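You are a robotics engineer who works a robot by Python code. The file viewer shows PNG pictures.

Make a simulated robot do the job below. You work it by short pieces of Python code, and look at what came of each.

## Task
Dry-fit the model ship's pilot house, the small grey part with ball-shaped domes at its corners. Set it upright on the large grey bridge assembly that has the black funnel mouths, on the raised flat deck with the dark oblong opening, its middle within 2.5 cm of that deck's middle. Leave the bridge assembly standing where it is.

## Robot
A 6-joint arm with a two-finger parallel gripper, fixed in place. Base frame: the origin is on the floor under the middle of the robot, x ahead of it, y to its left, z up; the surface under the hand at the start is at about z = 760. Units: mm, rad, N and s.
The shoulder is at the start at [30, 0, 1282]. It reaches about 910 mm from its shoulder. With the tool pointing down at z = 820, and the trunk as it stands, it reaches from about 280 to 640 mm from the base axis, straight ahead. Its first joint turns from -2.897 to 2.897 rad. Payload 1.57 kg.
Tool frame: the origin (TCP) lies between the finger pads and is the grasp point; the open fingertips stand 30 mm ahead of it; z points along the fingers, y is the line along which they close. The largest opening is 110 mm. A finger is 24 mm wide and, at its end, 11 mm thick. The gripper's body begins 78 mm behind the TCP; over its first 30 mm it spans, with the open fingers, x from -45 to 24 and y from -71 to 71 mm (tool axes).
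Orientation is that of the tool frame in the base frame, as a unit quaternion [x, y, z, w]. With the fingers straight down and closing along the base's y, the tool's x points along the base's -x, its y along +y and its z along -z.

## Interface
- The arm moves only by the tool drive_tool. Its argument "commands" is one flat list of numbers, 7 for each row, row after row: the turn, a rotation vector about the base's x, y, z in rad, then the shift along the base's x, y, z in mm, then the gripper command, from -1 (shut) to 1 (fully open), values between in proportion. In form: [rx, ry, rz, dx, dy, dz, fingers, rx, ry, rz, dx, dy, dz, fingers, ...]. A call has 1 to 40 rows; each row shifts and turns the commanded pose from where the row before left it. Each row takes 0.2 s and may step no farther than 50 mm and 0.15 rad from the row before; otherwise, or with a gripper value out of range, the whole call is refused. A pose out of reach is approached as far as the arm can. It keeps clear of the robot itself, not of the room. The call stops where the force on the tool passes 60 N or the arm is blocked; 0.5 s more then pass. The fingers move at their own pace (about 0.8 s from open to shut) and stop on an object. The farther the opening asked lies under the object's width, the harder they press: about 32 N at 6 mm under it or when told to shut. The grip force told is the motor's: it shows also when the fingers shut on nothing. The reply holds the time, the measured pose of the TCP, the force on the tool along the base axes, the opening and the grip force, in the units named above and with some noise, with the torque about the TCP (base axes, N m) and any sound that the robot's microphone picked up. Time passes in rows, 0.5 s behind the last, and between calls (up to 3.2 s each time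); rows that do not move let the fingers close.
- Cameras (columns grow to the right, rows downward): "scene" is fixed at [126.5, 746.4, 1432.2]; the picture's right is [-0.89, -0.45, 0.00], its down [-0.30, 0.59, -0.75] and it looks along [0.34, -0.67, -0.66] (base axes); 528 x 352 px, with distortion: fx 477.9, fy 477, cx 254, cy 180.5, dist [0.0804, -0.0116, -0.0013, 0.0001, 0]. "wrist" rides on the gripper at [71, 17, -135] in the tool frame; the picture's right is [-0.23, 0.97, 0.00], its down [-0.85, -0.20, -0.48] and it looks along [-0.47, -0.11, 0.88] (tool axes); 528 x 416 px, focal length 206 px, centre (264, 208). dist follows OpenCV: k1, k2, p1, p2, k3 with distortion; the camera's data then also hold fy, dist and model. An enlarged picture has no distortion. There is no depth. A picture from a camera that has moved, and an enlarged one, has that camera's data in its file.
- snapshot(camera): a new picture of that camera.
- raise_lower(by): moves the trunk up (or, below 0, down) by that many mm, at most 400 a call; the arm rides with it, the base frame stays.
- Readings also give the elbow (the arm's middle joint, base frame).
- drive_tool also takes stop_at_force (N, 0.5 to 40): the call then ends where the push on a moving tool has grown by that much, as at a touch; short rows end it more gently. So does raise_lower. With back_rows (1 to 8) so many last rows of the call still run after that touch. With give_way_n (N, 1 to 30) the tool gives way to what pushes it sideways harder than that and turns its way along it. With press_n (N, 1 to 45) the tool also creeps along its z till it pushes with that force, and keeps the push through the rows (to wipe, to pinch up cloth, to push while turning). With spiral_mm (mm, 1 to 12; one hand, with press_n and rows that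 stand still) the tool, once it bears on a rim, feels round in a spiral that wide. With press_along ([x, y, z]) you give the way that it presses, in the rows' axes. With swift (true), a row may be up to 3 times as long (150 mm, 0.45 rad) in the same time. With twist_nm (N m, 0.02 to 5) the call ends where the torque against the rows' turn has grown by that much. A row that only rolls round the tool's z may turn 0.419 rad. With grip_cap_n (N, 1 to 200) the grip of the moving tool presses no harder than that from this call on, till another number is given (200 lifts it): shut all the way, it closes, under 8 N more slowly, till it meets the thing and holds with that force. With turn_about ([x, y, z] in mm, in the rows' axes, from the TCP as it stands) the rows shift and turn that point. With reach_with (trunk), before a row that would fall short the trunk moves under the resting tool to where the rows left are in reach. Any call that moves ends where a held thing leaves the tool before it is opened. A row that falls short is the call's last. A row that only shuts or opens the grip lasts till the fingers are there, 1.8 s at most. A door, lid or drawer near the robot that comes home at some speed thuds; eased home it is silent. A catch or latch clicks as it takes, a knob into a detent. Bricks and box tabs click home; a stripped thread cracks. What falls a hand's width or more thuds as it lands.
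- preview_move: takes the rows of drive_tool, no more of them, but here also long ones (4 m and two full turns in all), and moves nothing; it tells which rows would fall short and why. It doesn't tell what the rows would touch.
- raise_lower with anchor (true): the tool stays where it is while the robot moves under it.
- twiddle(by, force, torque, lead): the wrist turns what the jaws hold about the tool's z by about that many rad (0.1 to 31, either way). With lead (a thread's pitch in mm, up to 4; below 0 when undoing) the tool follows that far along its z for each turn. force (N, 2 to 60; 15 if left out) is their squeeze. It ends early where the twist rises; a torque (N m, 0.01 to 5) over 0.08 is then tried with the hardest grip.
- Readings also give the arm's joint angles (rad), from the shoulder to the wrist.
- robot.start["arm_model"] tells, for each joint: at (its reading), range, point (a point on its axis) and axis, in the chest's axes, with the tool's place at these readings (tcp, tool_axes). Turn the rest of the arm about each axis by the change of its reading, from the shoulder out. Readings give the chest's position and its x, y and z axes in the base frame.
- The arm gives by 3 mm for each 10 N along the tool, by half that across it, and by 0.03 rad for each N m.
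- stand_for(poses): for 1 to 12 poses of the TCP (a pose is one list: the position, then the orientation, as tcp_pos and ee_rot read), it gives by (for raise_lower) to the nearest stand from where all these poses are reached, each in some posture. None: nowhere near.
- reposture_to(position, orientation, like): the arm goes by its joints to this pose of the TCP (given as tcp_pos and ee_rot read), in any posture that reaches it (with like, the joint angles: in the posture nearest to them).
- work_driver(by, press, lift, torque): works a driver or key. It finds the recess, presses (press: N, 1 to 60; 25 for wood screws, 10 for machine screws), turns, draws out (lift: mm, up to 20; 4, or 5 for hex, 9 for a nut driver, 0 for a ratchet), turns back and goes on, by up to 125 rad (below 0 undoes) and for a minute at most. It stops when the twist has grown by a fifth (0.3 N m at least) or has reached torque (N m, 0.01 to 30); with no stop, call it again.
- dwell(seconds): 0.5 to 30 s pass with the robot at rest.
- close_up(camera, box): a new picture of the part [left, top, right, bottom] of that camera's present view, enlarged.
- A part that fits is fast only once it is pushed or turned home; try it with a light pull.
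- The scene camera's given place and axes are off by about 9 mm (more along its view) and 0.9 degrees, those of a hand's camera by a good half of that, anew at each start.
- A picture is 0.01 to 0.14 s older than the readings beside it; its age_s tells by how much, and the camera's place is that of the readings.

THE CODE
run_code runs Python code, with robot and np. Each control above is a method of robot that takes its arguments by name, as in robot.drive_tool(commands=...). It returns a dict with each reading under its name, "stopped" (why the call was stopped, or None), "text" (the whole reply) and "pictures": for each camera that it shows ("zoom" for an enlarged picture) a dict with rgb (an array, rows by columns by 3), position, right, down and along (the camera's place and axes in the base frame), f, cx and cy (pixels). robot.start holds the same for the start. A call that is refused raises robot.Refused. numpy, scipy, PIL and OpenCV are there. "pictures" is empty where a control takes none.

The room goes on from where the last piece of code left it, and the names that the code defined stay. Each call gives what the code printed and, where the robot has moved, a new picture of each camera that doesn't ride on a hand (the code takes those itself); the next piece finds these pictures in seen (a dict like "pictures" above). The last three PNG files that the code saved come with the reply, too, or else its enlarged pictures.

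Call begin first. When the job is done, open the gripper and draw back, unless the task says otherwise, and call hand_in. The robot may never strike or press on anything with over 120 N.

Request:
begin()

```text
The code runs in /workdir/runs/start0.
time: 0.0
tcp_pos: [521.9, 146.3, 1072.5]
ee_rot: [0.0, 1.0, 0.0, 0.0]
wrist_force: [0.4, 0.4, 0.7]
ft_torque: [-0.01, 0.0, 0.01]
width: 110.2
finger_force: 0.1
joint angles: [-0.29, 0.745, 0.0, 1.59, -0.248, 0.939, 0.04]
elbow: [281.2, 74.1, 1509.8]
trunk travel left (down, up): [-275.0, 315.0]
chest position: [-0.9, 0.9, 1281.7]
chest axes: [[1.0, -0.0002, 0.0], [0.0002, 1.0, 0.0], [0.0, 0.0, 1.0]]
at 0 s; pictures: scene
```

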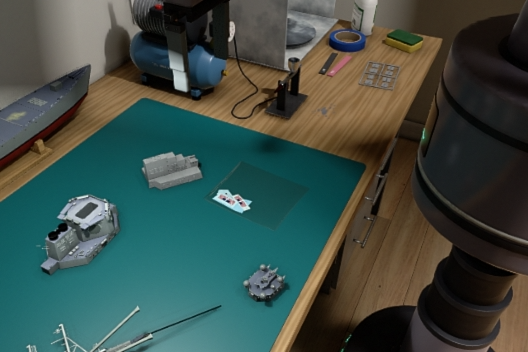

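```python
from PIL import Image
def save(p,name,scale=1):
    im=Image.fromarray(np.asarray(p['rgb']).astype(np.uint8))
    if scale!=1: im=im.resize((int(im.width*scale),int(im.height*scale)),Image.LANCZOS)
    im.save(name)
def info(p): return {k:v for k,v in p.items() if k!='rgb'}
print(robot.start.keys())
print(robot.start['arm_model'])
w=robot.snapshot(camera='wrist'); print(w['text']); W0=w['pictures']['wrist']; print(info(W0)); save(W0,'w.png',2)
z=robot.close_up(camera='scene',box=[20,170,150,290]); Z1=z['pictures']['zoom']; save(Z1,'z1.png'); print(info(Z1))
z=robot.close_up(camera='scene',box=[225,250,305,315]); Z2=z['pictures']['zoom']; save(Z2,'z2.png'); print(info(Z2))
print(info(robot.start['pictures']['scene']))
```

```text
dict_keys(['stopped', 'text', 'time', 'tcp_pos', 'ee_rot', 'wrist_force', 'ft_torque', 'width', 'finger_force', 'joint angles', 'elbow', 'trunk travel left (down, up)', 'chest position', 'chest axes', 'pictures', 'arm_model'])
{'at': [-0.28885, 0.74543, 0.0, 1.59087, -0.24836, 0.93899, 0.04067], 'range': [[-2.86234, 2.86234], [-1.46608, 2.05949], [0.0, 0.0], [0.03491, 2.56563], [-2.86234, 2.86234], [-2.86234, 2.86234], [-3.00197, 3.00197]], 'point': [[30.0, 0.0, -161.9], [30.0, 0.0, 0.0], [96.9, 19.9, 75.6], [278.9, 74.0, 227.4], [373.2, 102.0, 183.5], [522.1, 146.3, 34.2], [522.1, 146.3, -35.8]], 'axis': [[0.0, 0.0, -1.0], [-0.2849, 0.9586, 0.0], [0.0, 0.0, 0.0], [-0.2849, 0.9586, 0.0], [0.6911, 0.2054, -0.6929], [-0.0348, 0.8653, -0.5001], [0.0001, 0.0001, -1.0]], 'slides': [False, False, False, False, False, False, False], 'tcp': [522.1, 146.3, -208.8], 'tool_axes': [[-1.0, 0.0004, -0.0001], [0.0004, 1.0, 0.0001], [0.0001, 0.0001, -1.0]]}
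taken
{'position': array([ 450.2,  162.2, 1208.8]), 'right': array([ 2.281e-01,  9.736e-01, -9.000e-04]), 'down': array([ 0.8552, -0.2   ,  0.4782]), 'along': array([ 0.4654, -0.1099, -0.8783]), 'f': 205.6, 'cx': 264.0, 'cy': 208.0, 'age_s': 0.052}
{'position': array([ 126.5,  746.4, 1432.2]), 'right': array([-0.892, -0.452,  0.   ]), 'down': array([-0.2967,  0.5855, -0.7544]), 'along': array([ 0.341 , -0.673 , -0.6564]), 'f': 1417.6, 'cx': 758.0, 'cy': 30.9, 'age_s': 0.069}
{'position': array([ 126.5,  746.4, 1432.2]), 'right': array([-0.892, -0.452,  0.   ]), 'down': array([-0.2967,  0.5855, -0.7544]), 'along': array([ 0.341 , -0.673 , -0.6564]), 'f': 2622.1, 'cx': 203.7, 'cy': -381.3, 'age_s': 0.069}
{'position': array([ 126.5,  746.4, 1432.2]), 'right': array([-0.892, -0.452,  0.   ]), 'down': array([-0.2967,  0.5855, -0.7544]), 'along': array([ 0.341 , -0.673 , -0.6564]), 'f': 477.9, 'cx': 254.0, 'cy': 180.5, 'fy': 477.0, 'dist': array([ 0.0804, -0.0116, -0.0013,  0.0001,  0.    ]), 'model': 'radial', 'age_s': 0.069}
at 0 s; pictures: w.png, z1.png, z2.png
```

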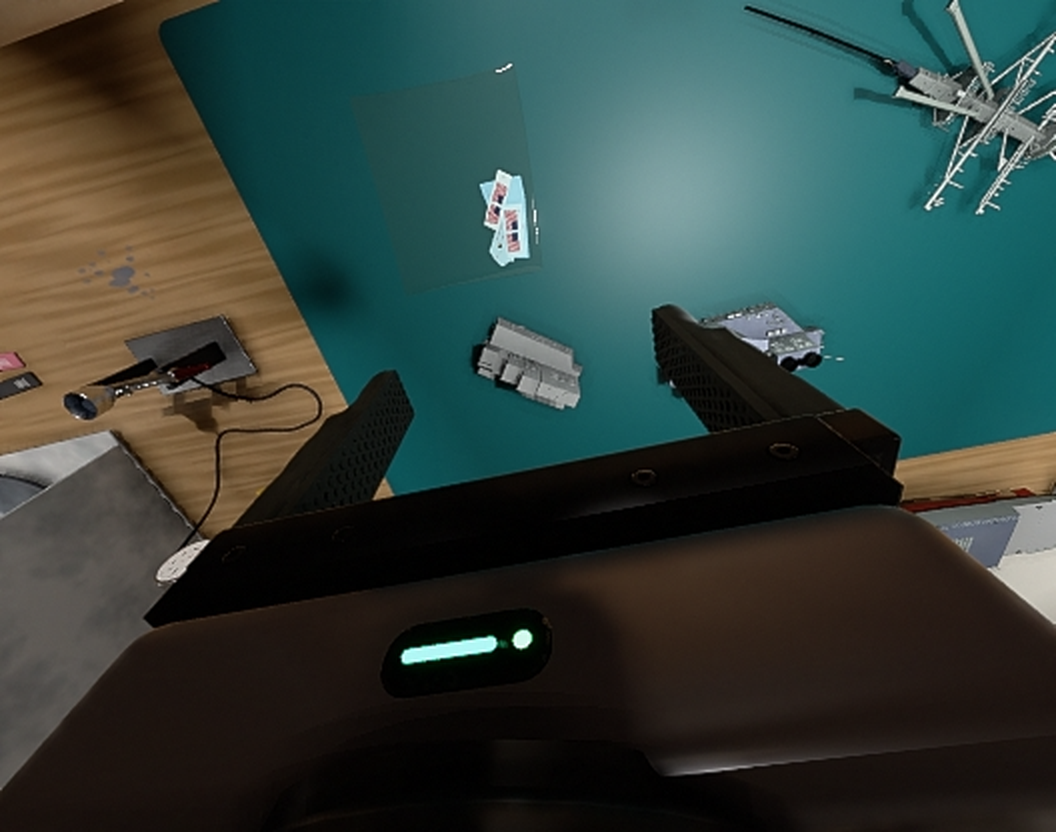

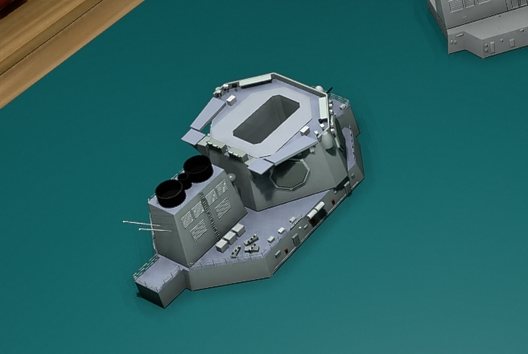

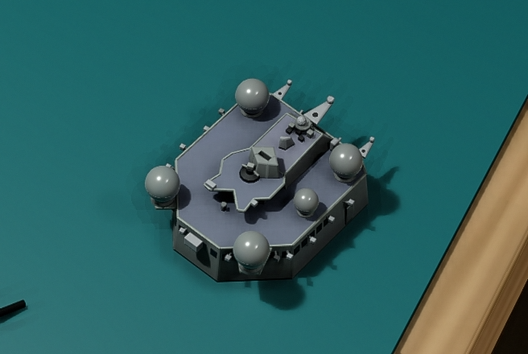

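```python
from scipy.spatial.transform import Rotation as Rot
import cv2
def ray(p,u,v):
    x=(u-p['cx'])/p['f']; y=(v-p['cy'])/p.get('fy',p['f'])
    if 'dist' in p:
        K=np.array([[p['f'],0,p['cx']],[0,p['fy'],p['cy']],[0,0,1]])
        x,y=cv2.undistortPoints(np.array([[[u,v]]],float),K,np.array(p['dist']))[0,0]
    d=np.array(p['along'])+x*np.array(p['right'])+y*np.array(p['down'])
    return np.array(p['position'],float),d/np.linalg.norm(d)
def onz(p,u,v,z):
    o,d=ray(p,u,v); return o+d*(z-o[2])/d[2]
def proj(p,P):
    d=np.array(P,float)-p['position']; a=d@p['along']
    return np.array([p['cx']+p['f']*(d@p['right'])/a,p['cy']+p['f']*(d@p['down'])/a])
def tri(obs):
    A=np.zeros((3,3));b=np.zeros(3);R=[]
    for p,u,v in obs:
        o,d=ray(p,u,v);M=np.eye(3)-np.outer(d,d);A+=M;b+=M@o;R.append((o,M))
    P=np.linalg.solve(A,b)
    return P,[round(float(np.linalg.norm(M@(P-o))),1) for o,M in R]
np.set_printoptions(precision=3,suppress=True)
print(onz(Z2,262,180,785), onz(Z1,266,119,830), onz(Z1,165,307,760))
for P in [[333,301,790],[670,335,850],[670,335,920]]:
    print(robot.stand_for(poses=[P+[0,1,0,0]])['text'])
print(robot.stand_for(poses=[[333,301,790,0,1,0,0],[670,335,850,0,1,0,0],[670,335,920,0,1,0,0]])['text'])
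```

```text
[330.383 305.078 785.   ] [667.785 335.614 830.   ] [675.709 436.891 760.   ]
by: 0.0
by: None
by: None
by: None
at 0 s; pictures: scene
```

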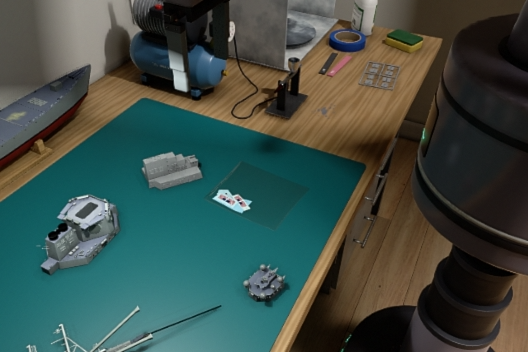

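```python
S={'last':robot.start,'grip':1.0}
def pose():
    r=S['last']; return np.array(r['tcp_pos'],float),Rot.from_quat(r['ee_rot'])
def rows_to(P,R,g=None,step=40,rstep=0.12,frm=None):
    p,r=frm if frm is not None else pose()
    g=S['grip'] if g is None else g
    d=np.array(P,float)-p; rv=(R*r.inv()).as_rotvec()
    n=int(max(1,np.ceil(np.linalg.norm(d)/step),np.ceil(np.linalg.norm(rv)/rstep)))
    return [list(rv/n)+list(d/n)+[g] for i in range(n)]
def flat(rows): return [float(x) for r in rows for x in r]
def brief(r):
    print('t',r.get('time'),'stop',r['stopped'],'tcp',r['tcp_pos'],'q',r['ee_rot'],'F',r['wrist_force'],'w',r['width'],'gf',r['finger_force'],'J',r['joint angles'])
def go(P,R,g=None,step=40,rstep=0.12,verbose=False,**kw):
    rows=rows_to(P,R,g,step,rstep)
    if g is not None: S['grip']=g
    for i in range(0,len(rows),40):
        r=robot.drive_tool(commands=flat(rows[i:i+40]),**kw); S['last']=r
        if r['stopped']: break
    if verbose or r['stopped']: print(r['text'])
    else: brief(r)
    return r
def prev(P,R):
    print(robot.preview_move(commands=flat(rows_to(P,R)))['text'])
def wrist():
    return robot.snapshot(camera='wrist')['pictures']['wrist']
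def zoom(cam,box):
    return robot.close_up(camera=cam,box=[float(b) for b in box])['pictures']['zoom']
def zoomat(cam,P,half,base=None):
    b=base or robot.snapshot(camera=cam)['pictures'][cam]
    u,v=proj(b,P); H,W=b['rgb'].shape[:2]
    hv=half*H/W
    u=np.clip(u,half,W-half); v=np.clip(v,hv,H-hv)
    return zoom(cam,[u-half,v-hv,u+half,v+hv])
R0=Rot.from_quat([0,1,0,0])
prev([410,290,930],R0)
```

```text
every row is in reach
at 0 s; pictures: scene
```

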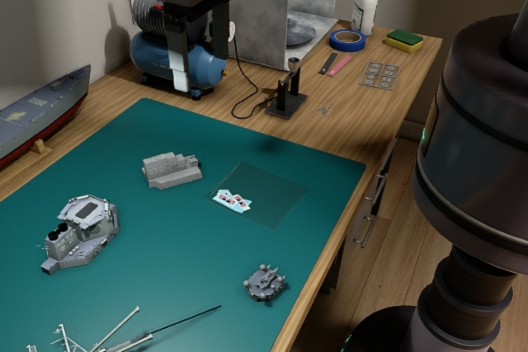

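```python
go([400,290,900],R0)
A0=wrist(); save(A0,'w.png',2)
A1=zoomat('wrist',[330,305,780],55,A0); save(A1,'z1.png',2); print(info(A1))
```

```text
t 1.9 stop None tcp [397.3, 289.7, 899.1] q [0.001, 1.0, -0.003, 0.0] F [-0.9, 0.5, -0.2] w 110.2 gf 0.1 J [-0.668, 1.047, 0.0, 1.705, -0.124, 0.452, 0.564]
{'position': array([ 326.2,  304.6, 1033.1]), 'right': array([ 0.23 ,  0.973, -0.006]), 'down': array([ 0.855, -0.199,  0.479]), 'along': array([ 0.465, -0.115, -0.878]), 'f': 986.6, 'cx': 252.0, 'cy': 728.4, 'age_s': 0.041}
at 2 s; pictures: scene, w.png, z1.png
```

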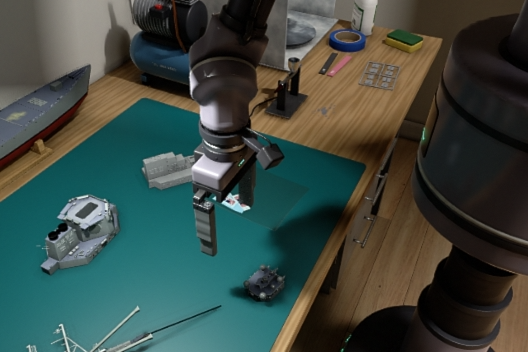

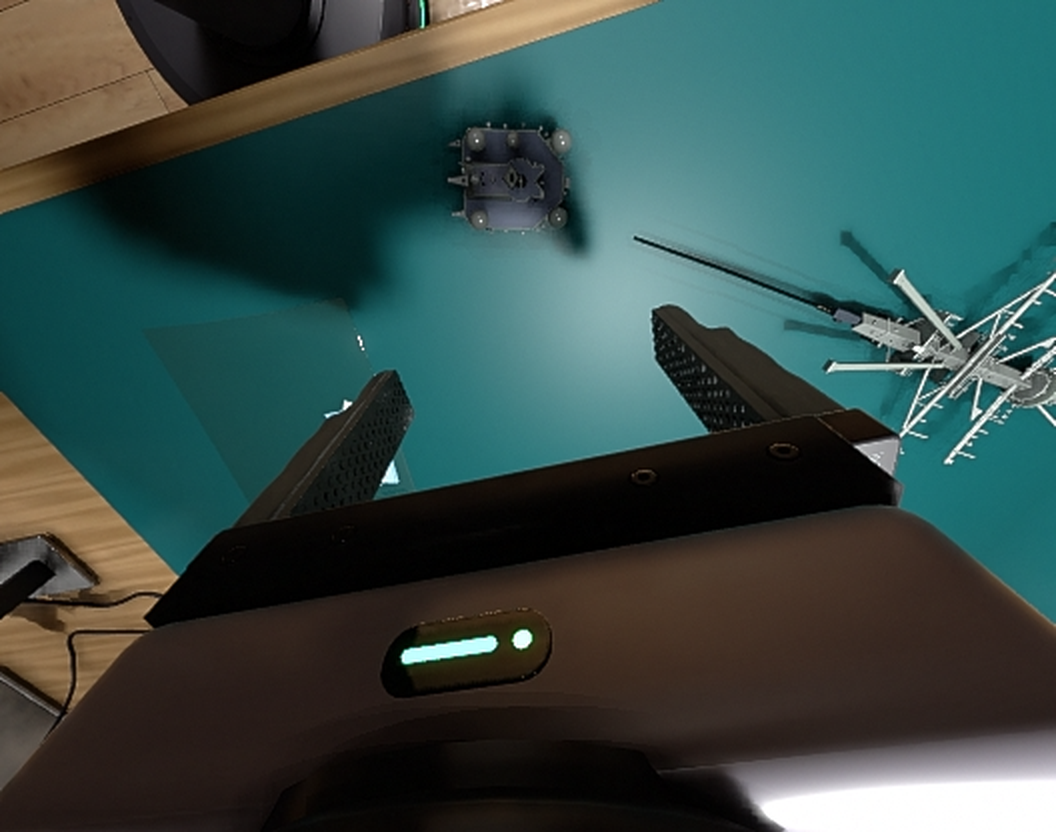

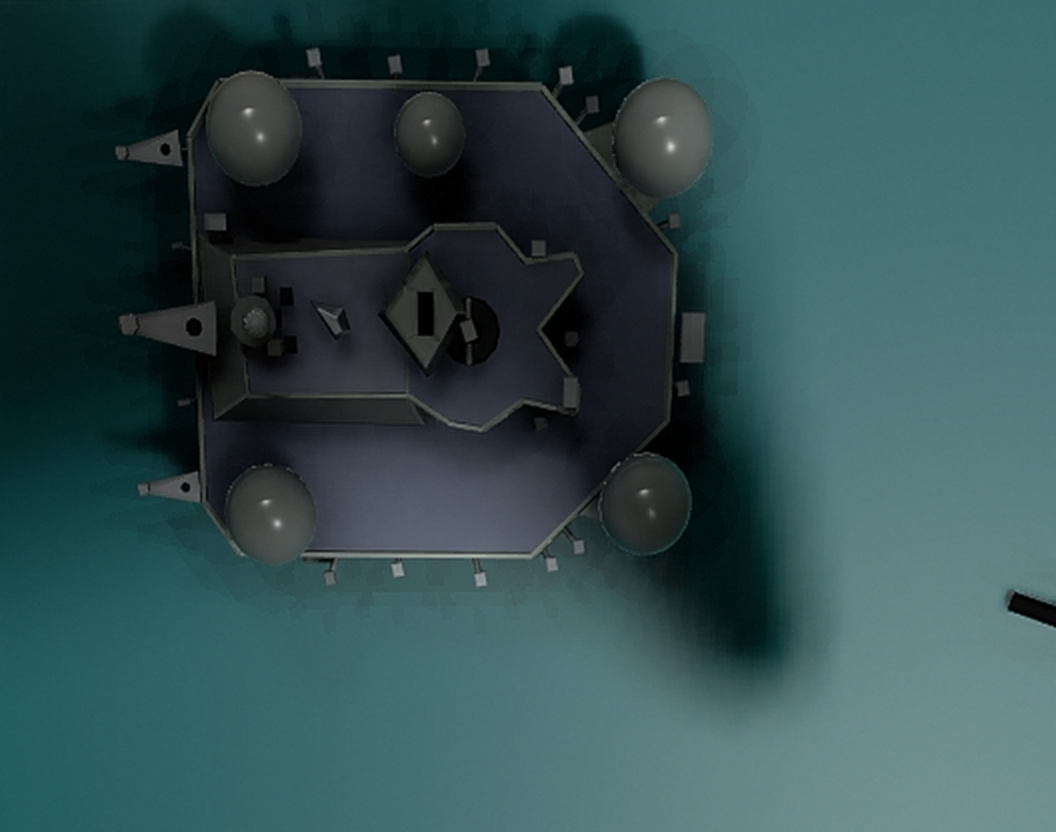

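```python
go([310,300,880],R0)
B0=wrist()
B1=zoomat('wrist',[330,305,780],55,B0); save(B1,'z1.png',2); print(info(B1))
go([390,200,870],R0)
C0=wrist()
C1=zoomat('wrist',[330,305,780],60,C0); save(C1,'z2.png',2); print(info(C1))
```

```text
t 2.9 stop None tcp [310.7, 301.1, 880.2] q [0.001, 1.0, 0.003, 0.003] F [-0.2, -0.1, -0.2] w 110.2 gf 0.2 J [-0.815, 1.028, 0.0, 1.916, -0.044, 0.222, 0.75]
{'position': array([ 240.5,  317.1, 1016.6]), 'right': array([0.23 , 0.973, 0.008]), 'down': array([ 0.853, -0.205,  0.48 ]), 'along': array([ 0.469, -0.103, -0.877]), 'f': 986.6, 'cx': 237.1, 'cy': 344.5, 'age_s': 0.054}
t 4.1 stop None tcp [391.3, 199.5, 870.9] q [0.0, 1.0, 0.001, -0.005] F [-0.1, 0.0, -0.7] w 110.2 gf 0.0 J [-0.497, 1.063, 0.0, 1.885, -0.023, 0.236, 0.403]
{'position': array([ 321.9,  213.9, 1007. ]), 'right': array([ 0.229,  0.974, -0.001]), 'down': array([ 0.861, -0.202,  0.468]), 'along': array([ 0.455, -0.107, -0.884]), 'f': 904.2, 'cx': -157.3, 'cy': 754.2, 'age_s': 0.024}
at 4 s; pictures: scene, z1.png, z2.png
```

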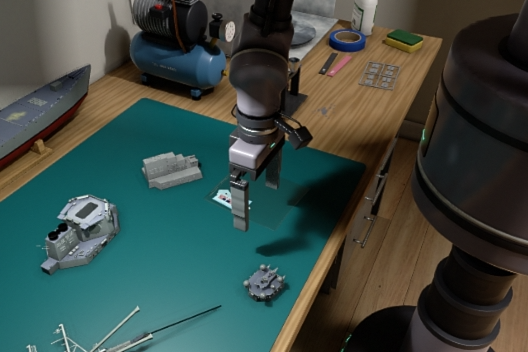

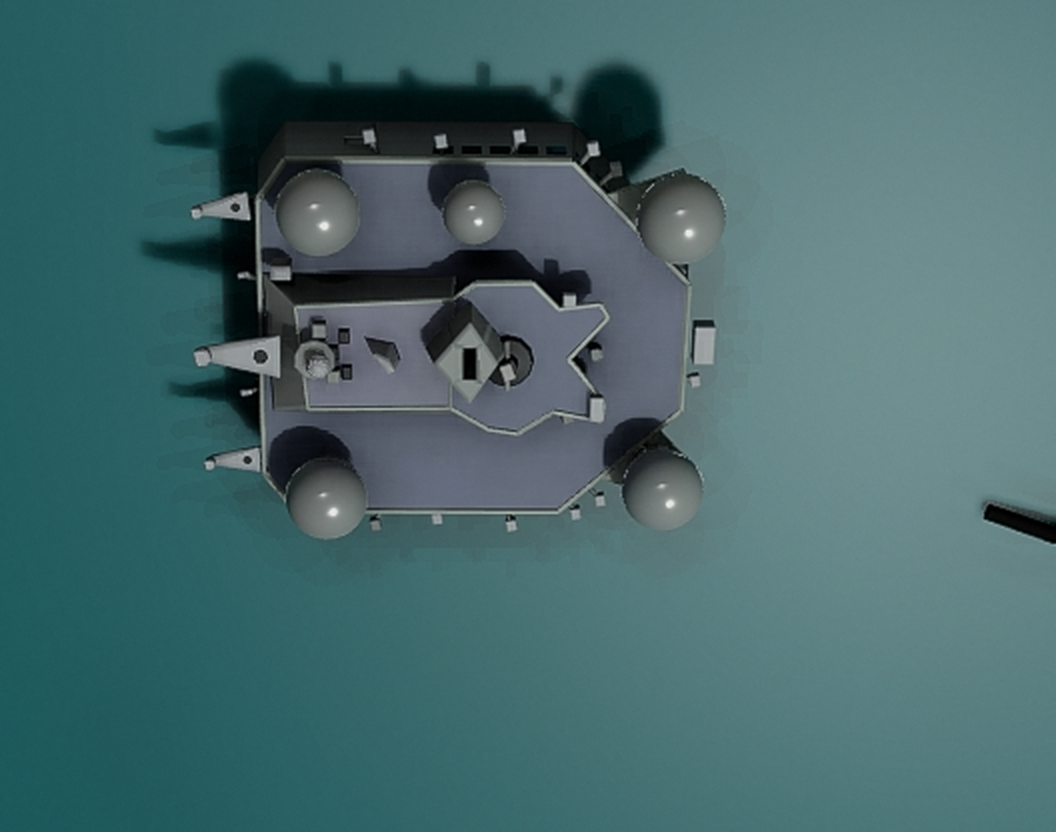

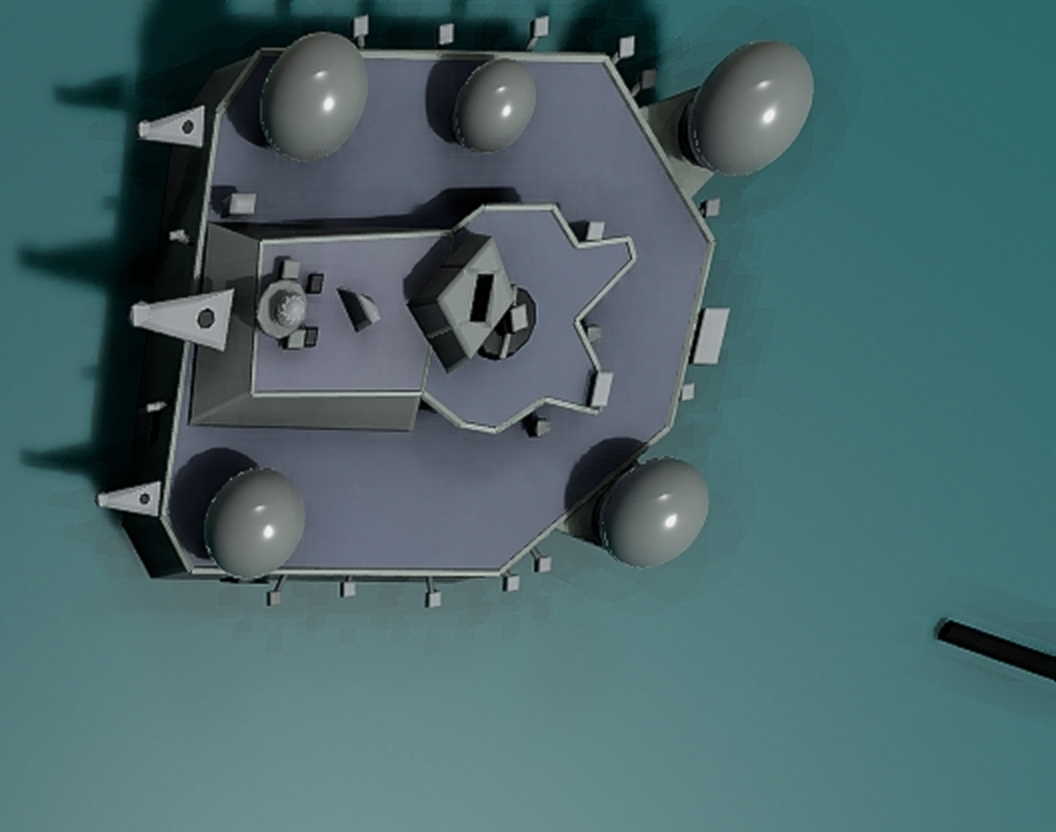

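```python
def T(*o): return tri([(p,u/2,v/2) for p,u,v in o])
pts={'roofFR(-x,+y)':[(543,84),(576,160),(609,55)],
'roof_nose1':[(676,254),(690,285),(713,240)],
'roof_nose2':[(671,422),(685,410),(669,430)],
'roof(+x,+y)':[(533,557),(560,512),(502,574)],
'roof(+x,-y)':[(242,556),(290,512),(192,575)],
'roof_back2':[(202,502),(263,472),(163,516)],
'roof_back1':[(188,137),(257,197),(217,110)],
'roof(-x,-y)':[(221,80),(285,157),(262,49)],
'dome1':[(254,128),(318,212),(314,96)],
'dome2':[(663,138),(681,218),(752,108)],
'dome3':[(645,504),(663,489),(654,512)],
'dome4':[(271,514),(327,498),(255,523)],
'topslot':[(426,313),(470,363),(483,297)],
'spike':[(127,323),(202,356),(139,313)],
'mast tip':[(1011,602),(987,512),(940,629)]}
H={}
for k,v in pts.items():
    H[k],e=T((A1,*v[0]),(B1,*v[1]),(C1,*v[2])); print(k,H[k],e)
print(T((B1,285,123),(Z2,367*2,203*2)))
print(onz(B1,285/2,123/2,760),onz(B1,574/2,124/2,760),onz(C1,151/2,577/2,760),onz(C1,123/2,525/2,760))
```

```text
roofFR(-x,+y) [300.089 315.467 776.039] [1.8, 2.2, 0.4]
roof_nose1 [318.614 326.297 775.885] [1.6, 2.1, 0.5]
roof_nose2 [335.132 322.686 774.784] [1.7, 2.2, 0.5]
roof(+x,+y) [345.255 303.99  775.521] [1.8, 2.1, 0.3]
roof(+x,-y) [337.227 269.673 775.166] [1.2, 1.4, 0.3]
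roof_back2 [330.68  267.224 775.236] [1.7, 2.1, 0.4]
roof_back1 [295.642 276.587 775.23 ] [1.6, 2.1, 0.6]
roof(-x,-y) [291.662 281.459 775.51 ] [1.5, 2.0, 0.5]
dome1 [297.424 284.324 782.05 ] [1.6, 2.1, 0.6]
dome2 [308.224 326.458 782.484] [1.7, 2.0, 0.3]
dome3 [342.305 317.798 781.977] [1.8, 2.1, 0.4]
dome4 [333.529 275.523 781.732] [1.6, 2.1, 0.5]
topslot [318.265 298.102 787.435] [1.6, 2.0, 0.4]
spike [311.499 265.427 781.661] [1.6, 2.1, 0.6]
mast tip [365.206 361.714 761.238] [1.7, 2.2, 0.5]
(array([297.63 , 283.38 , 763.185]), [6.7, 6.7])
[291.504 282.321 760.   ] [300.189 318.31  760.   ] [337.398 268.164 760.   ] [331.078 265.511 760.   ]
at 4 s; pictures: none, as the robot has not moved
```

```python
def Rlean(az,th,roll=0):
    # tool leans by th (deg) toward azimuth az (deg); camera on the under side for roll=0
    return Rot.from_euler('z',az,degrees=True)*Rot.from_euler('y',-th,degrees=True)*R0*Rot.from_euler('z',roll,degrees=True)
print(Rlean(27,30).as_matrix())
go([430,220,980],R0)
r=robot.raise_lower(by=-100); S['last']=r; print(r['text'])
prev([600,300,950],Rlean(27,25))
```

```text
[[-0.772 -0.454  0.446]
 [-0.393  0.891  0.227]
 [-0.5    0.    -0.866]]
t 5.2 stop None tcp [430.9, 220.6, 980.5] q [-0.001, 1.0, -0.001, 0.001] F [0.3, -0.1, 0.3] w 110.2 gf 0.0 J [-0.504, 0.826, 0.0, 1.833, -0.147, 0.559, 0.365]
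time: 7.0
tcp_pos: [431.7, 219.9, 881.1]
ee_rot: [-0.001, 1.0, -0.001, 0.001]
wrist_force: [-1.1, 0.2, 0.0]
ft_torque: [0.0, 0.0, -0.01]
width: 110.2
finger_force: 0.1
joint angles: [-0.504, 0.827, 0.0, 1.831, -0.147, 0.56, 0.363]
elbow: [272.3, 132.1, 1389.5]
trunk travel left (down, up): [-175.0, 415.0]
chest position: [-0.2, 1.2, 1182.9]
chest axes: [[1.0, 0.0, -0.0001], [0.0, 1.0, 0.0], [0.0001, 0.0, 1.0]]
every row is in reach
at 7 s; pictures: scene
```

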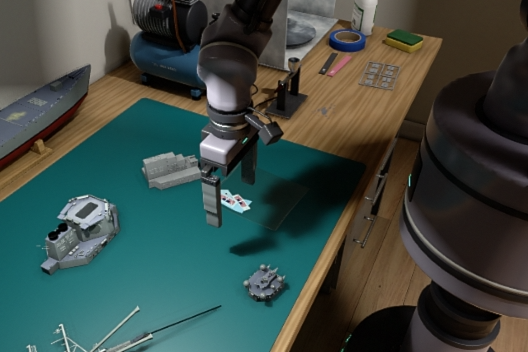

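```python
go([450,230,960],R0)
go([610,300,950],Rlean(27,25))
D0=wrist(); save(D0,'w.png',2)
D1=zoomat('wrist',[655,345,810],75,D0); save(D1,'z1.png',2); print(info(D1))
```

```text
t 8.0 stop None tcp [449.4, 230.6, 959.8] q [0.0, 1.0, -0.001, 0.001] F [-0.4, -0.2, 0.3] w 110.2 gf 0.1 J [-0.504, 0.691, 0.0, 1.754, -0.215, 0.808, 0.295]
t 9.7 stop None tcp [611.0, 299.6, 950.7] q [-0.228, 0.95, 0.051, 0.208] F [0.3, 0.2, 0.3] w 110.2 gf 0.1 J [-0.476, 0.922, 0.0, 1.4, -0.113, 0.452, -0.112]
{'position': array([ 494.5,  258.6, 1044.5]), 'right': array([-0.26 ,  0.961,  0.097]), 'down': array([0.605, 0.084, 0.792]), 'along': array([ 0.752,  0.264, -0.604]), 'f': 723.7, 'cx': 216.8, 'cy': 414.2, 'age_s': 0.04}
at 10 s; pictures: scene, w.png, z1.png
```

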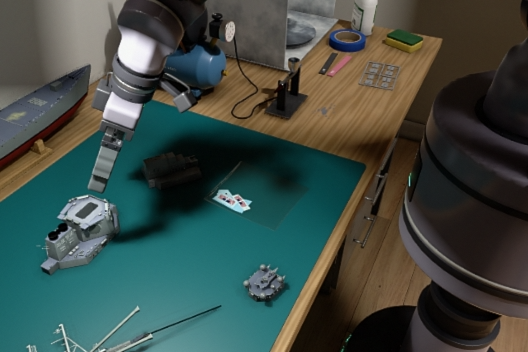

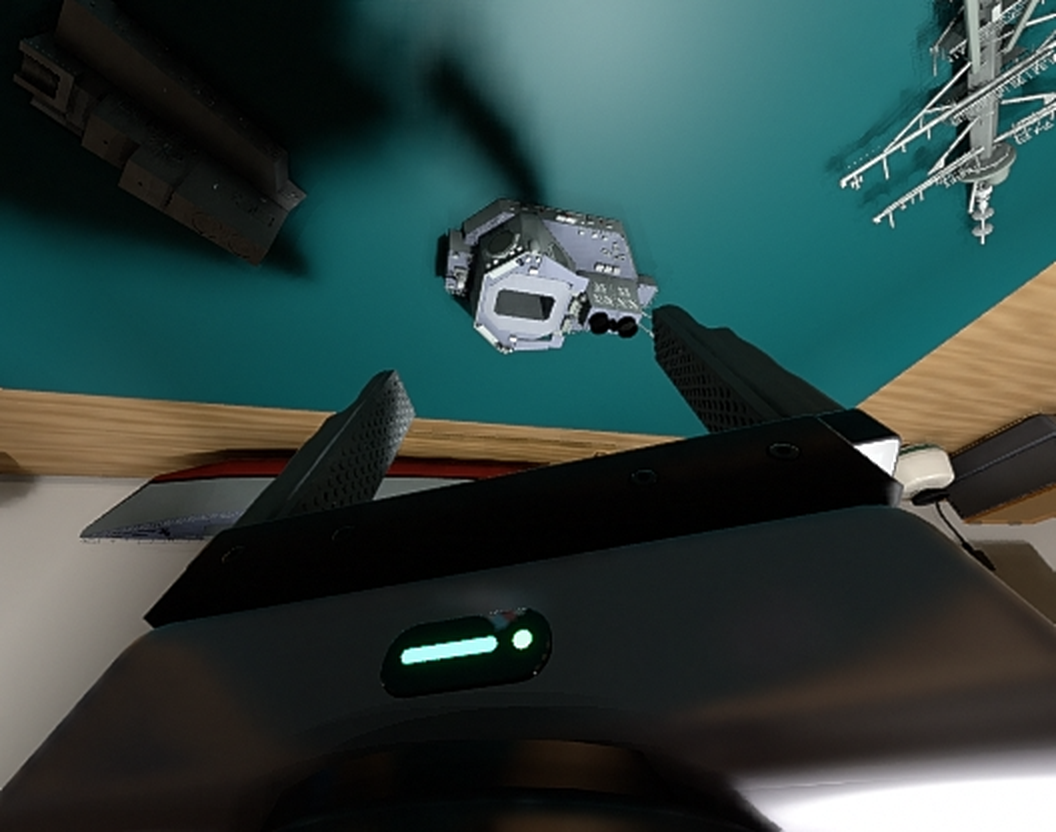

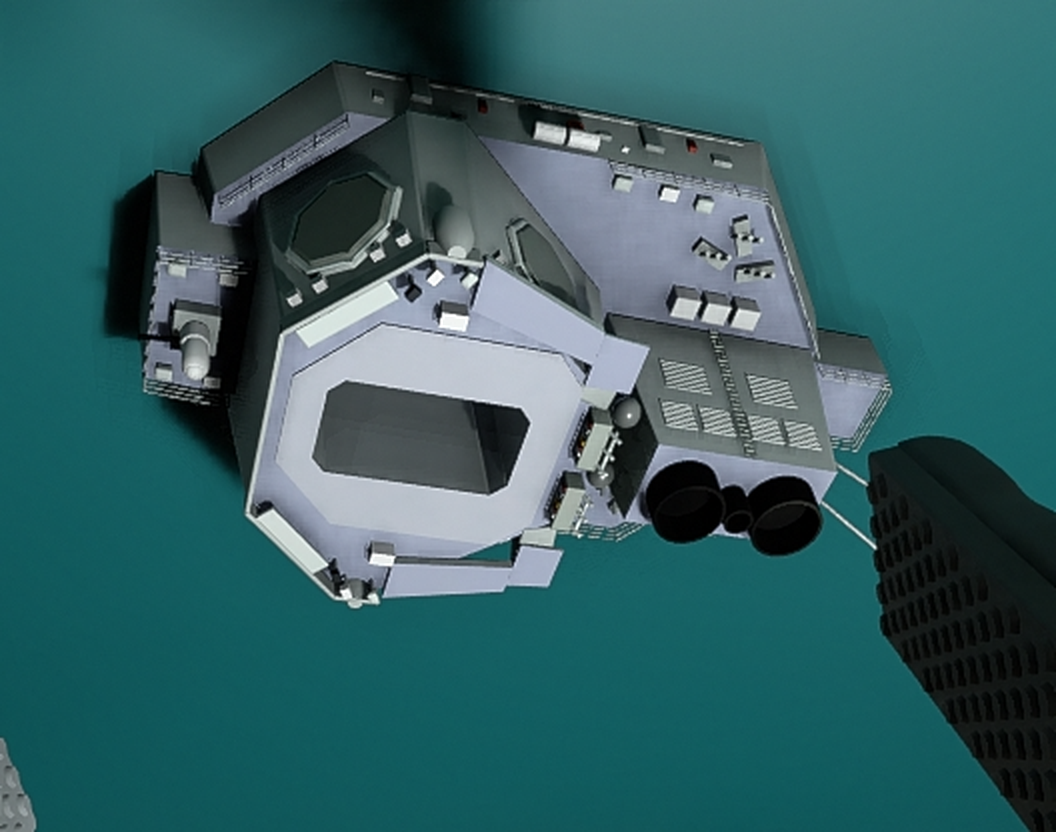

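```python
prev([680,330,915],Rlean(27,28))
go([680,330,915],Rlean(27,28))
E0=wrist()
E1=zoomat('wrist',[660,335,830],70,E0); save(E1,'z1.png',2); print(info(E1))
prev([600,400,920],Rlean(0,25))
```

```text
every row is in reach
t 10.7 stop None tcp [677.1, 329.4, 913.8] q [-0.227, 0.944, 0.058, 0.234] F [-0.4, 0.3, 1.0] w 110.2 gf 0.1 J [-0.471, 1.183, 0.0, 0.991, -0.138, 0.557, -0.145]
{'position': array([556.6, 286.8, 999.5]), 'right': array([-0.265,  0.958,  0.108]), 'down': array([0.564, 0.063, 0.823]), 'along': array([ 0.782,  0.279, -0.557]), 'f': 775.5, 'cx': 262.1, 'cy': 528.8, 'age_s': 0.043}
every row is in reach
at 11 s; pictures: scene, z1.png
```

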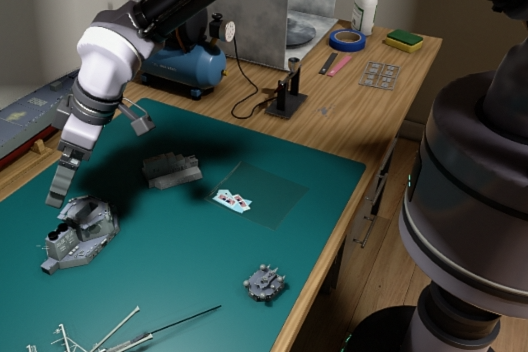

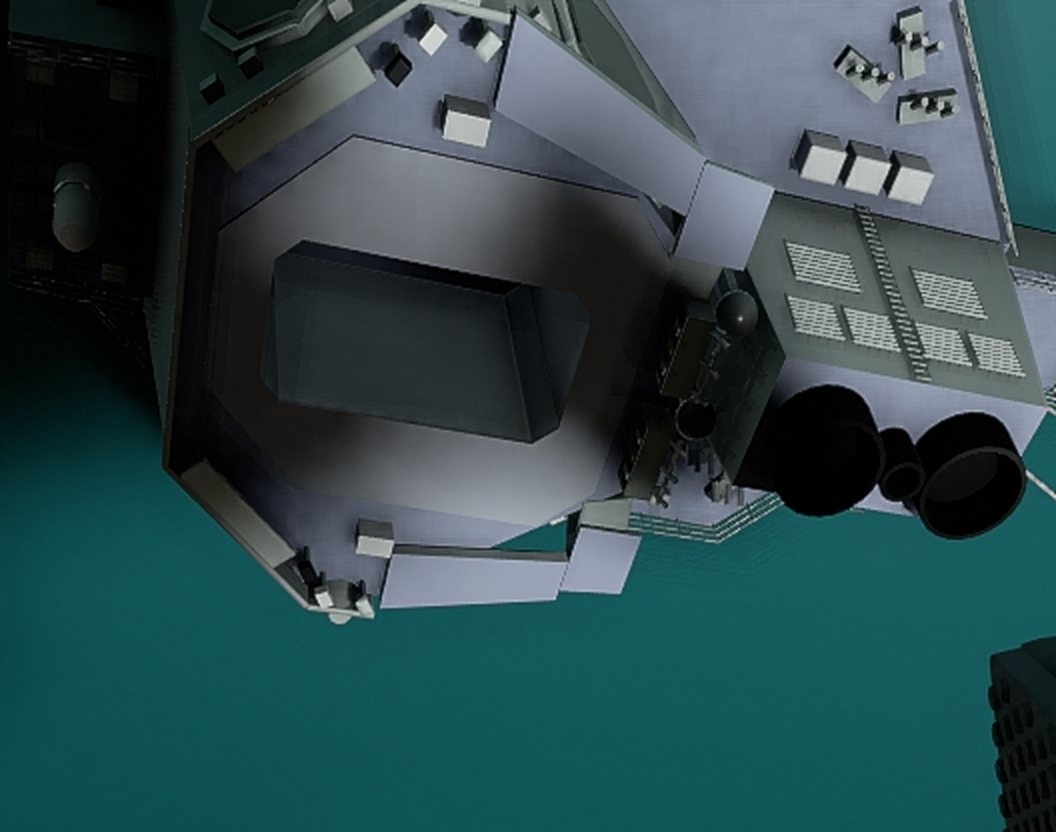

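```python
go([620,340,950],Rlean(20,25))
go([600,390,935],Rlean(0,25))
F0=wrist()
F1=zoomat('wrist',[650,335,830],60,F0); save(F1,'z1.png',2); print(info(F1))
go([640,230,935],Rlean(45,25))
G0=wrist()
G1=zoomat('wrist',[650,335,830],60,G0); save(G1,'z2.png',2); print(info(G1))
```

```text
t 11.6 stop None tcp [620.9, 340.2, 951.4] q [-0.169, 0.96, 0.037, 0.219] F [0.2, -0.3, 0.5] w 110.2 gf 0.0 J [-0.557, 0.995, 0.0, 1.246, -0.346, 0.548, 0.232]
t 12.7 stop None tcp [599.5, 390.3, 935.8] q [0.001, 0.977, -0.002, 0.214] F [0.1, 0.8, 0.3] w 110.2 gf 0.1 J [-0.698, 1.122, 0.0, 1.026, -0.648, 0.819, 0.778]
{'position': array([ 477.8,  407.1, 1028.1]), 'right': array([0.209, 0.974, 0.092]), 'down': array([ 0.576, -0.198,  0.793]), 'along': array([ 0.79 , -0.113, -0.602]), 'f': 904.2, 'cx': 443.9, 'cy': 358.0, 'age_s': 0.049}
t 14.5 stop None tcp [640.0, 229.9, 933.7] q [-0.375, 0.901, 0.085, 0.2] F [-1.0, 0.2, 0.3] w 110.2 gf 0.0 J [-0.281, 0.976, 0.0, 1.351, 0.34, 0.55, -1.042]
{'position': array([ 541.8,  154.2, 1024.7]), 'right': array([-0.549,  0.83 ,  0.101]), 'down': array([0.545, 0.264, 0.795]), 'along': array([ 0.634,  0.491, -0.598]), 'f': 904.2, 'cx': 29.2, 'cy': 366.7, 'age_s': 0.054}
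at 14 s; pictures: scene, z1.png, z2.png
```

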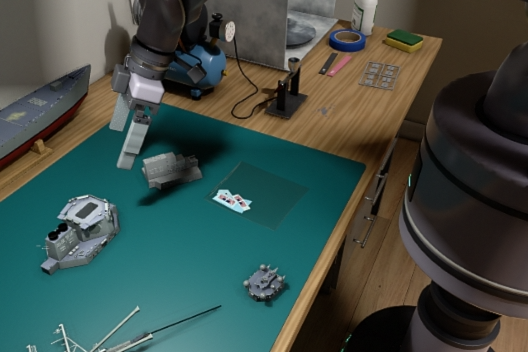

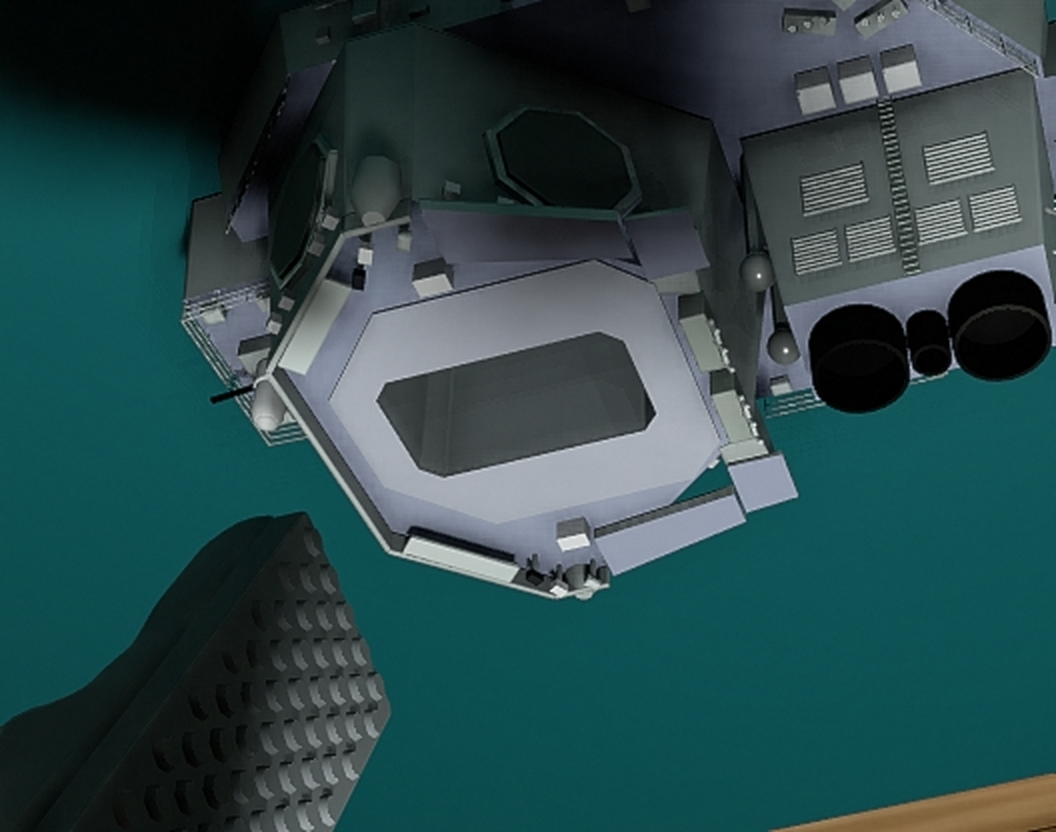

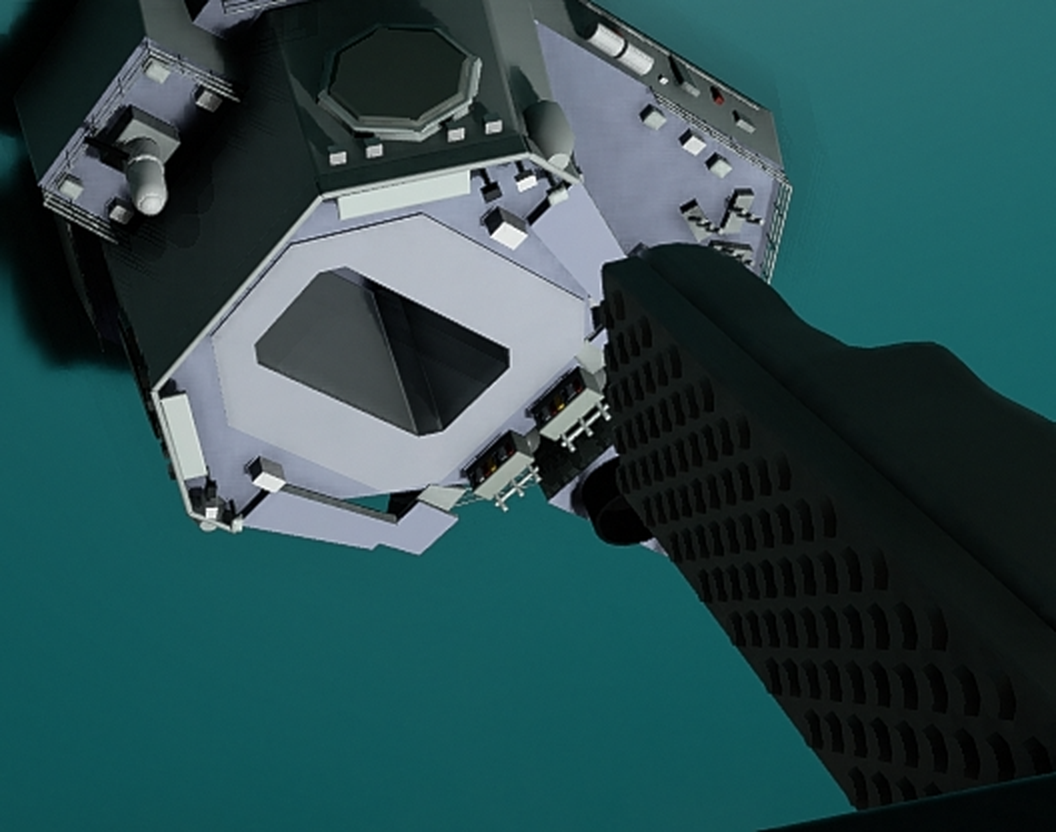

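```python
dk={'fp1':[(380,324),(353,136),(372,314),(421,213)],
'fp2':[(291,375),(219,232),(329,399),(292,245)],
'fp3':[(276,462),(208,388),(383,490),(212,338)],
'fp4':[(330,524),(293,487),(497,523),(229,423)],
'fp5':[(560,354),(638,197),(597,261),(586,298)],
'h1':[(346,380),(303,240),(386,383),(349,267)],
'h2':[(327,391),(275,259),(377,400),(320,272)],
'h3':[(312,458),(262,375),(419,467),(256,345)],
'h4':[(324,472),(279,400),(444,477),(257,362)],
'h5':[(490,494),(533,443),(647,430),(420,436)],
'h6':[(507,485),(559,427),(657,413),(441,432)],
'h7':[(531,422),(590,318),(622,341),(510,364)],
'h8':[(521,407),(577,294),(600,332),(508,348)],
'boxN':[(453,322),(466,128),(433,286),(508,234)],
'boxF':[(381,559),(374,546),(573,541),(268,482)],
'bulN':[(281,332),(192,145),(270,372),(322,196)],
'bulF':[(247,514),(165,466),(392,551),(154,392)],
'wingF':[(551,587),(622,594),(798,496),(420,554)]}
obs={}
for k,v in pts.items(): obs[k]=[(p,u/2,w/2) for p,(u,w) in zip([A1,B1,C1],v)]
for k,v in dk.items(): obs[k]=[(p,u/2,w/2) for p,(u,w) in zip([D1,E1,F1,G1],v)]
for k in dk: print(k,*tri(obs[k]))
from scipy.optimize import least_squares
def corr(p,x):
    M=np.array([p['right'],p['down'],p['along']]).T
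    q=dict(p); q['position']=p['position']+M@x[:3]
    M2=M@Rot.from_rotvec(x[3:6]).as_matrix()
    q['right'],q['down'],q['along']=M2.T
    return q
def res(x):
    out=[]
    for k,o in obs.items():
        oo=[(corr(p,x),u,v) for p,u,v in o]
        P,_=tri(oo)
        for p,u,v in oo:
            out+=list((proj(p,P)-[u,v])/p['f']*230/1.0/np.sqrt(8))
    return np.r_[out,x[:3]/3.5,x[3:]/0.006]
s=least_squares(res,np.zeros(6),x_scale=[1,1,1,.01,.01,.01]); X=s.x; print(X,np.sum(res(np.zeros(6))**2),2*s.cost)
PT={}
for k,o in obs.items():
    PT[k],e=tri([(corr(p,X),u,v) for p,u,v in o]); print(k,PT[k],e)
```

```text
fp1 [642.447 311.862 807.108] [0.4, 0.7, 0.8, 1.6]
fp2 [656.589 298.037 807.136] [0.1, 1.0, 0.7, 1.6]
fp3 [676.711 298.392 808.017] [0.4, 1.0, 0.8, 1.8]
fp4 [690.583 312.401 807.158] [0.6, 1.0, 0.9, 1.9]
fp5 [642.113 347.423 806.768] [0.4, 0.7, 1.4, 2.0]
h1 [655.228 308.203 807.789] [0.3, 1.0, 0.9, 1.6]
h2 [658.486 305.201 807.385] [0.3, 0.9, 0.9, 1.7]
h3 [674.433 305.502 807.372] [0.4, 0.7, 0.6, 1.4]
h4 [677.699 308.378 807.059] [0.6, 0.8, 0.9, 1.8]
h5 [677.275 343.869 806.937] [0.4, 0.8, 1.0, 1.7]
h6 [674.534 346.691 806.709] [0.5, 0.6, 0.9, 1.4]
h7 [657.906 346.245 807.152] [0.7, 0.9, 1.0, 1.9]
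h8 [655.405 343.525 806.838] [0.5, 0.7, 1.1, 1.6]
boxN [637.314 324.019 810.478] [0.5, 0.7, 1.0, 1.7]
boxF [695.794 324.543 810.318] [0.4, 0.9, 0.7, 1.6]
bulN [645.634 293.895 810.82 ] [0.1, 0.9, 1.0, 1.5]
bulF [688.163 294.521 810.856] [0.4, 0.9, 0.9, 1.6]
wingF [699.186 364.295 807.816] [0.9, 0.9, 0.8, 1.9]
[-1.262 -0.395 -1.661 -0.002 -0.004  0.007] 20.9474651791163 12.97437557884684
roofFR(-x,+y) [299.509 314.217 777.151] [1.6, 1.7, 0.3]
roof_nose1 [318.132 324.897 777.034] [1.5, 1.6, 0.3]
roof_nose2 [334.625 321.143 776.007] [1.6, 1.7, 0.5]
roof(+x,+y) [344.588 302.356 776.834] [1.6, 1.6, 0.5]
roof(+x,-y) [336.273 268.105 776.537] [1.1, 1.0, 0.6]
roof_back2 [329.709 265.709 776.575] [1.5, 1.5, 0.5]
roof_back1 [294.743 275.358 776.413] [1.4, 1.6, 0.2]
roof(-x,-y) [290.801 280.265 776.672] [1.3, 1.4, 0.3]
dome1 [296.576 283.089 783.229] [1.4, 1.5, 0.3]
dome2 [307.725 325.152 783.601] [1.5, 1.5, 0.3]
dome3 [341.742 316.198 783.243] [1.6, 1.6, 0.4]
dome4 [332.613 273.991 783.068] [1.5, 1.6, 0.4]
topslot [317.527 296.701 788.664] [1.5, 1.5, 0.3]
spike [310.501 264.075 782.927] [1.4, 1.6, 0.4]
mast tip [365.056 359.935 762.452] [1.6, 1.8, 0.4]
fp1 [642.129 309.996 807.187] [0.4, 0.3, 0.3, 0.4]
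fp2 [656.192 296.006 807.216] [0.3, 0.6, 0.4, 0.4]
fp3 [676.375 296.19  808.126] [0.4, 0.8, 0.4, 0.8]
fp4 [690.425 310.138 807.281] [0.7, 0.6, 0.2, 0.8]
fp5 [642.113 345.701 806.873] [0.4, 0.2, 0.3, 0.8]
h1 [654.92  306.214 807.875] [0.3, 0.5, 0.2, 0.5]
h2 [658.161 303.177 807.472] [0.4, 0.5, 0.2, 0.6]
h3 [674.157 303.345 807.481] [0.6, 0.2, 0.4, 0.3]
h4 [677.462 306.206 807.169] [0.7, 0.4, 0.1, 0.6]
h5 [677.38  341.843 807.057] [0.4, 0.4, 0.1, 0.6]
h6 [674.651 344.698 806.832] [0.5, 0.1, 0.2, 0.3]
h7 [657.958 344.386 807.263] [0.8, 0.4, 0.1, 0.8]
h8 [655.421 341.675 806.948] [0.5, 0.3, 0.2, 0.5]
boxN [637.087 322.228 810.572] [0.5, 0.3, 0.1, 0.5]
boxF [695.772 322.271 810.459] [0.5, 0.4, 0.2, 0.5]
bulN [645.168 291.929 810.892] [0.1, 0.4, 0.2, 0.3]
bulF [687.821 292.201 810.983] [0.5, 0.5, 0.2, 0.5]
wingF [699.577 362.186 807.958] [1.0, 0.5, 0.3, 0.9]
at 14 s; pictures: none, as the robot has not moved
```

```python
def tcp_for(c,az,th,zlow):
    # fingertip's lower corner at height zlow; pad patch centred on c (xy)
    a=np.radians(az); t=np.radians(th); h=np.array([np.cos(a),np.sin(a),0])
    z=h*np.sin(t)+np.array([0,0,-np.cos(t)])
    tip=np.array([c[0],c[1],zlow+12*np.sin(t)])+h*8
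    return tip-30*z
for az in (90,85,80,70):
  for th in (35,40,45,50):
    R=Rlean(az,th,180); P=tcp_for([666.3,323],az,th,813)
    print(az,th,P,robot.stand_for(poses=[list(P)+list(R.as_quat()),list(P+[0,0,40])+list(R.as_quat())])['text'])
for th in (35,40,45,50):
    R=Rlean(-104,th,180); P=tcp_for([318,294.5],-104,th,766)
    print(th,P,robot.stand_for(poses=[list(P)+list(R.as_quat()),list(P+[0,0,60])+list(R.as_quat())])['text'])
```

```text
90 35 [666.3   313.793 844.457] by: None
90 40 [666.3   311.716 843.695] by: None
90 45 [666.3   309.787 842.698] by: None
90 50 [666.3   308.019 841.476] by: None
85 35 [665.498 313.828 844.457] by: None
85 40 [665.317 311.759 843.695] by: None
85 45 [665.148 309.837 842.698] by: None
85 50 [664.994 308.076 841.476] by: None
80 35 [664.701 313.933 844.457] by: None
80 40 [664.341 311.888 843.695] by: -100.0
80 45 [664.006 309.988 842.698] by: -100.0
80 50 [663.699 308.246 841.476] by: -100.0
70 35 [663.151 314.348 844.457] by: -100.0
70 40 [662.441 312.397 843.695] by: -100.0
70 45 [661.781 310.584 842.698] by: -100.0
70 50 [661.176 308.922 841.476] by: -100.0
35 [320.227 303.434 797.457] by: -100.0
40 [320.73  305.448 796.695] by: -100.0
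45 [321.197 307.321 795.698] by: -100.0
50 [321.624 309.036 794.476] by: -100.0
at 14 s; pictures: scene
```

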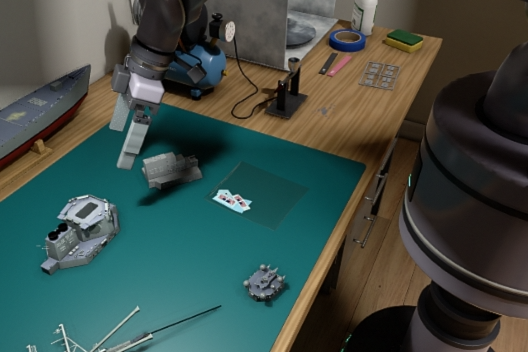

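```python
go([520,260,960],Rlean(10,10))
go([440,330,960],R0)
M0=wrist(); save(M0,'w.png',2)
print(tri([(A0,899/2,274/2),(W0,953/2,5/2)]),tri([(A0,829/2,366/2),(W0,898/2,92/2)]),tri([(A0,847/2,317/2),(W0,905/2,70/2)]),tri([(A0,949/2,462/2),(W0,980/2,212/2)]))
```

```text
t 16.0 stop None tcp [520.2, 259.2, 961.6] q [-0.088, 0.992, 0.007, 0.089] F [-0.4, 0.0, 0.2] w 110.2 gf 0.0 J [-0.513, 0.777, 0.0, 1.593, -0.288, 0.702, 0.239]
t 17.1 stop None tcp [441.4, 331.9, 956.8] q [0.003, 1.0, -0.003, -0.002] F [0.9, -0.5, 0.1] w 110.2 gf 0.1 J [-0.682, 0.812, 0.0, 1.515, -0.258, 0.958, 0.436]
(array([405.492, 480.28 , 813.41 ]), [1.0, 1.0]) (array([449.076, 449.778, 815.809]), [1.2, 1.2]) (array([435.261, 476.408, 784.77 ]), [0.4, 0.4]) (array([559.414, 557.435, 790.618]), [1.2, 1.2])
at 17 s; pictures: scene, w.png
```

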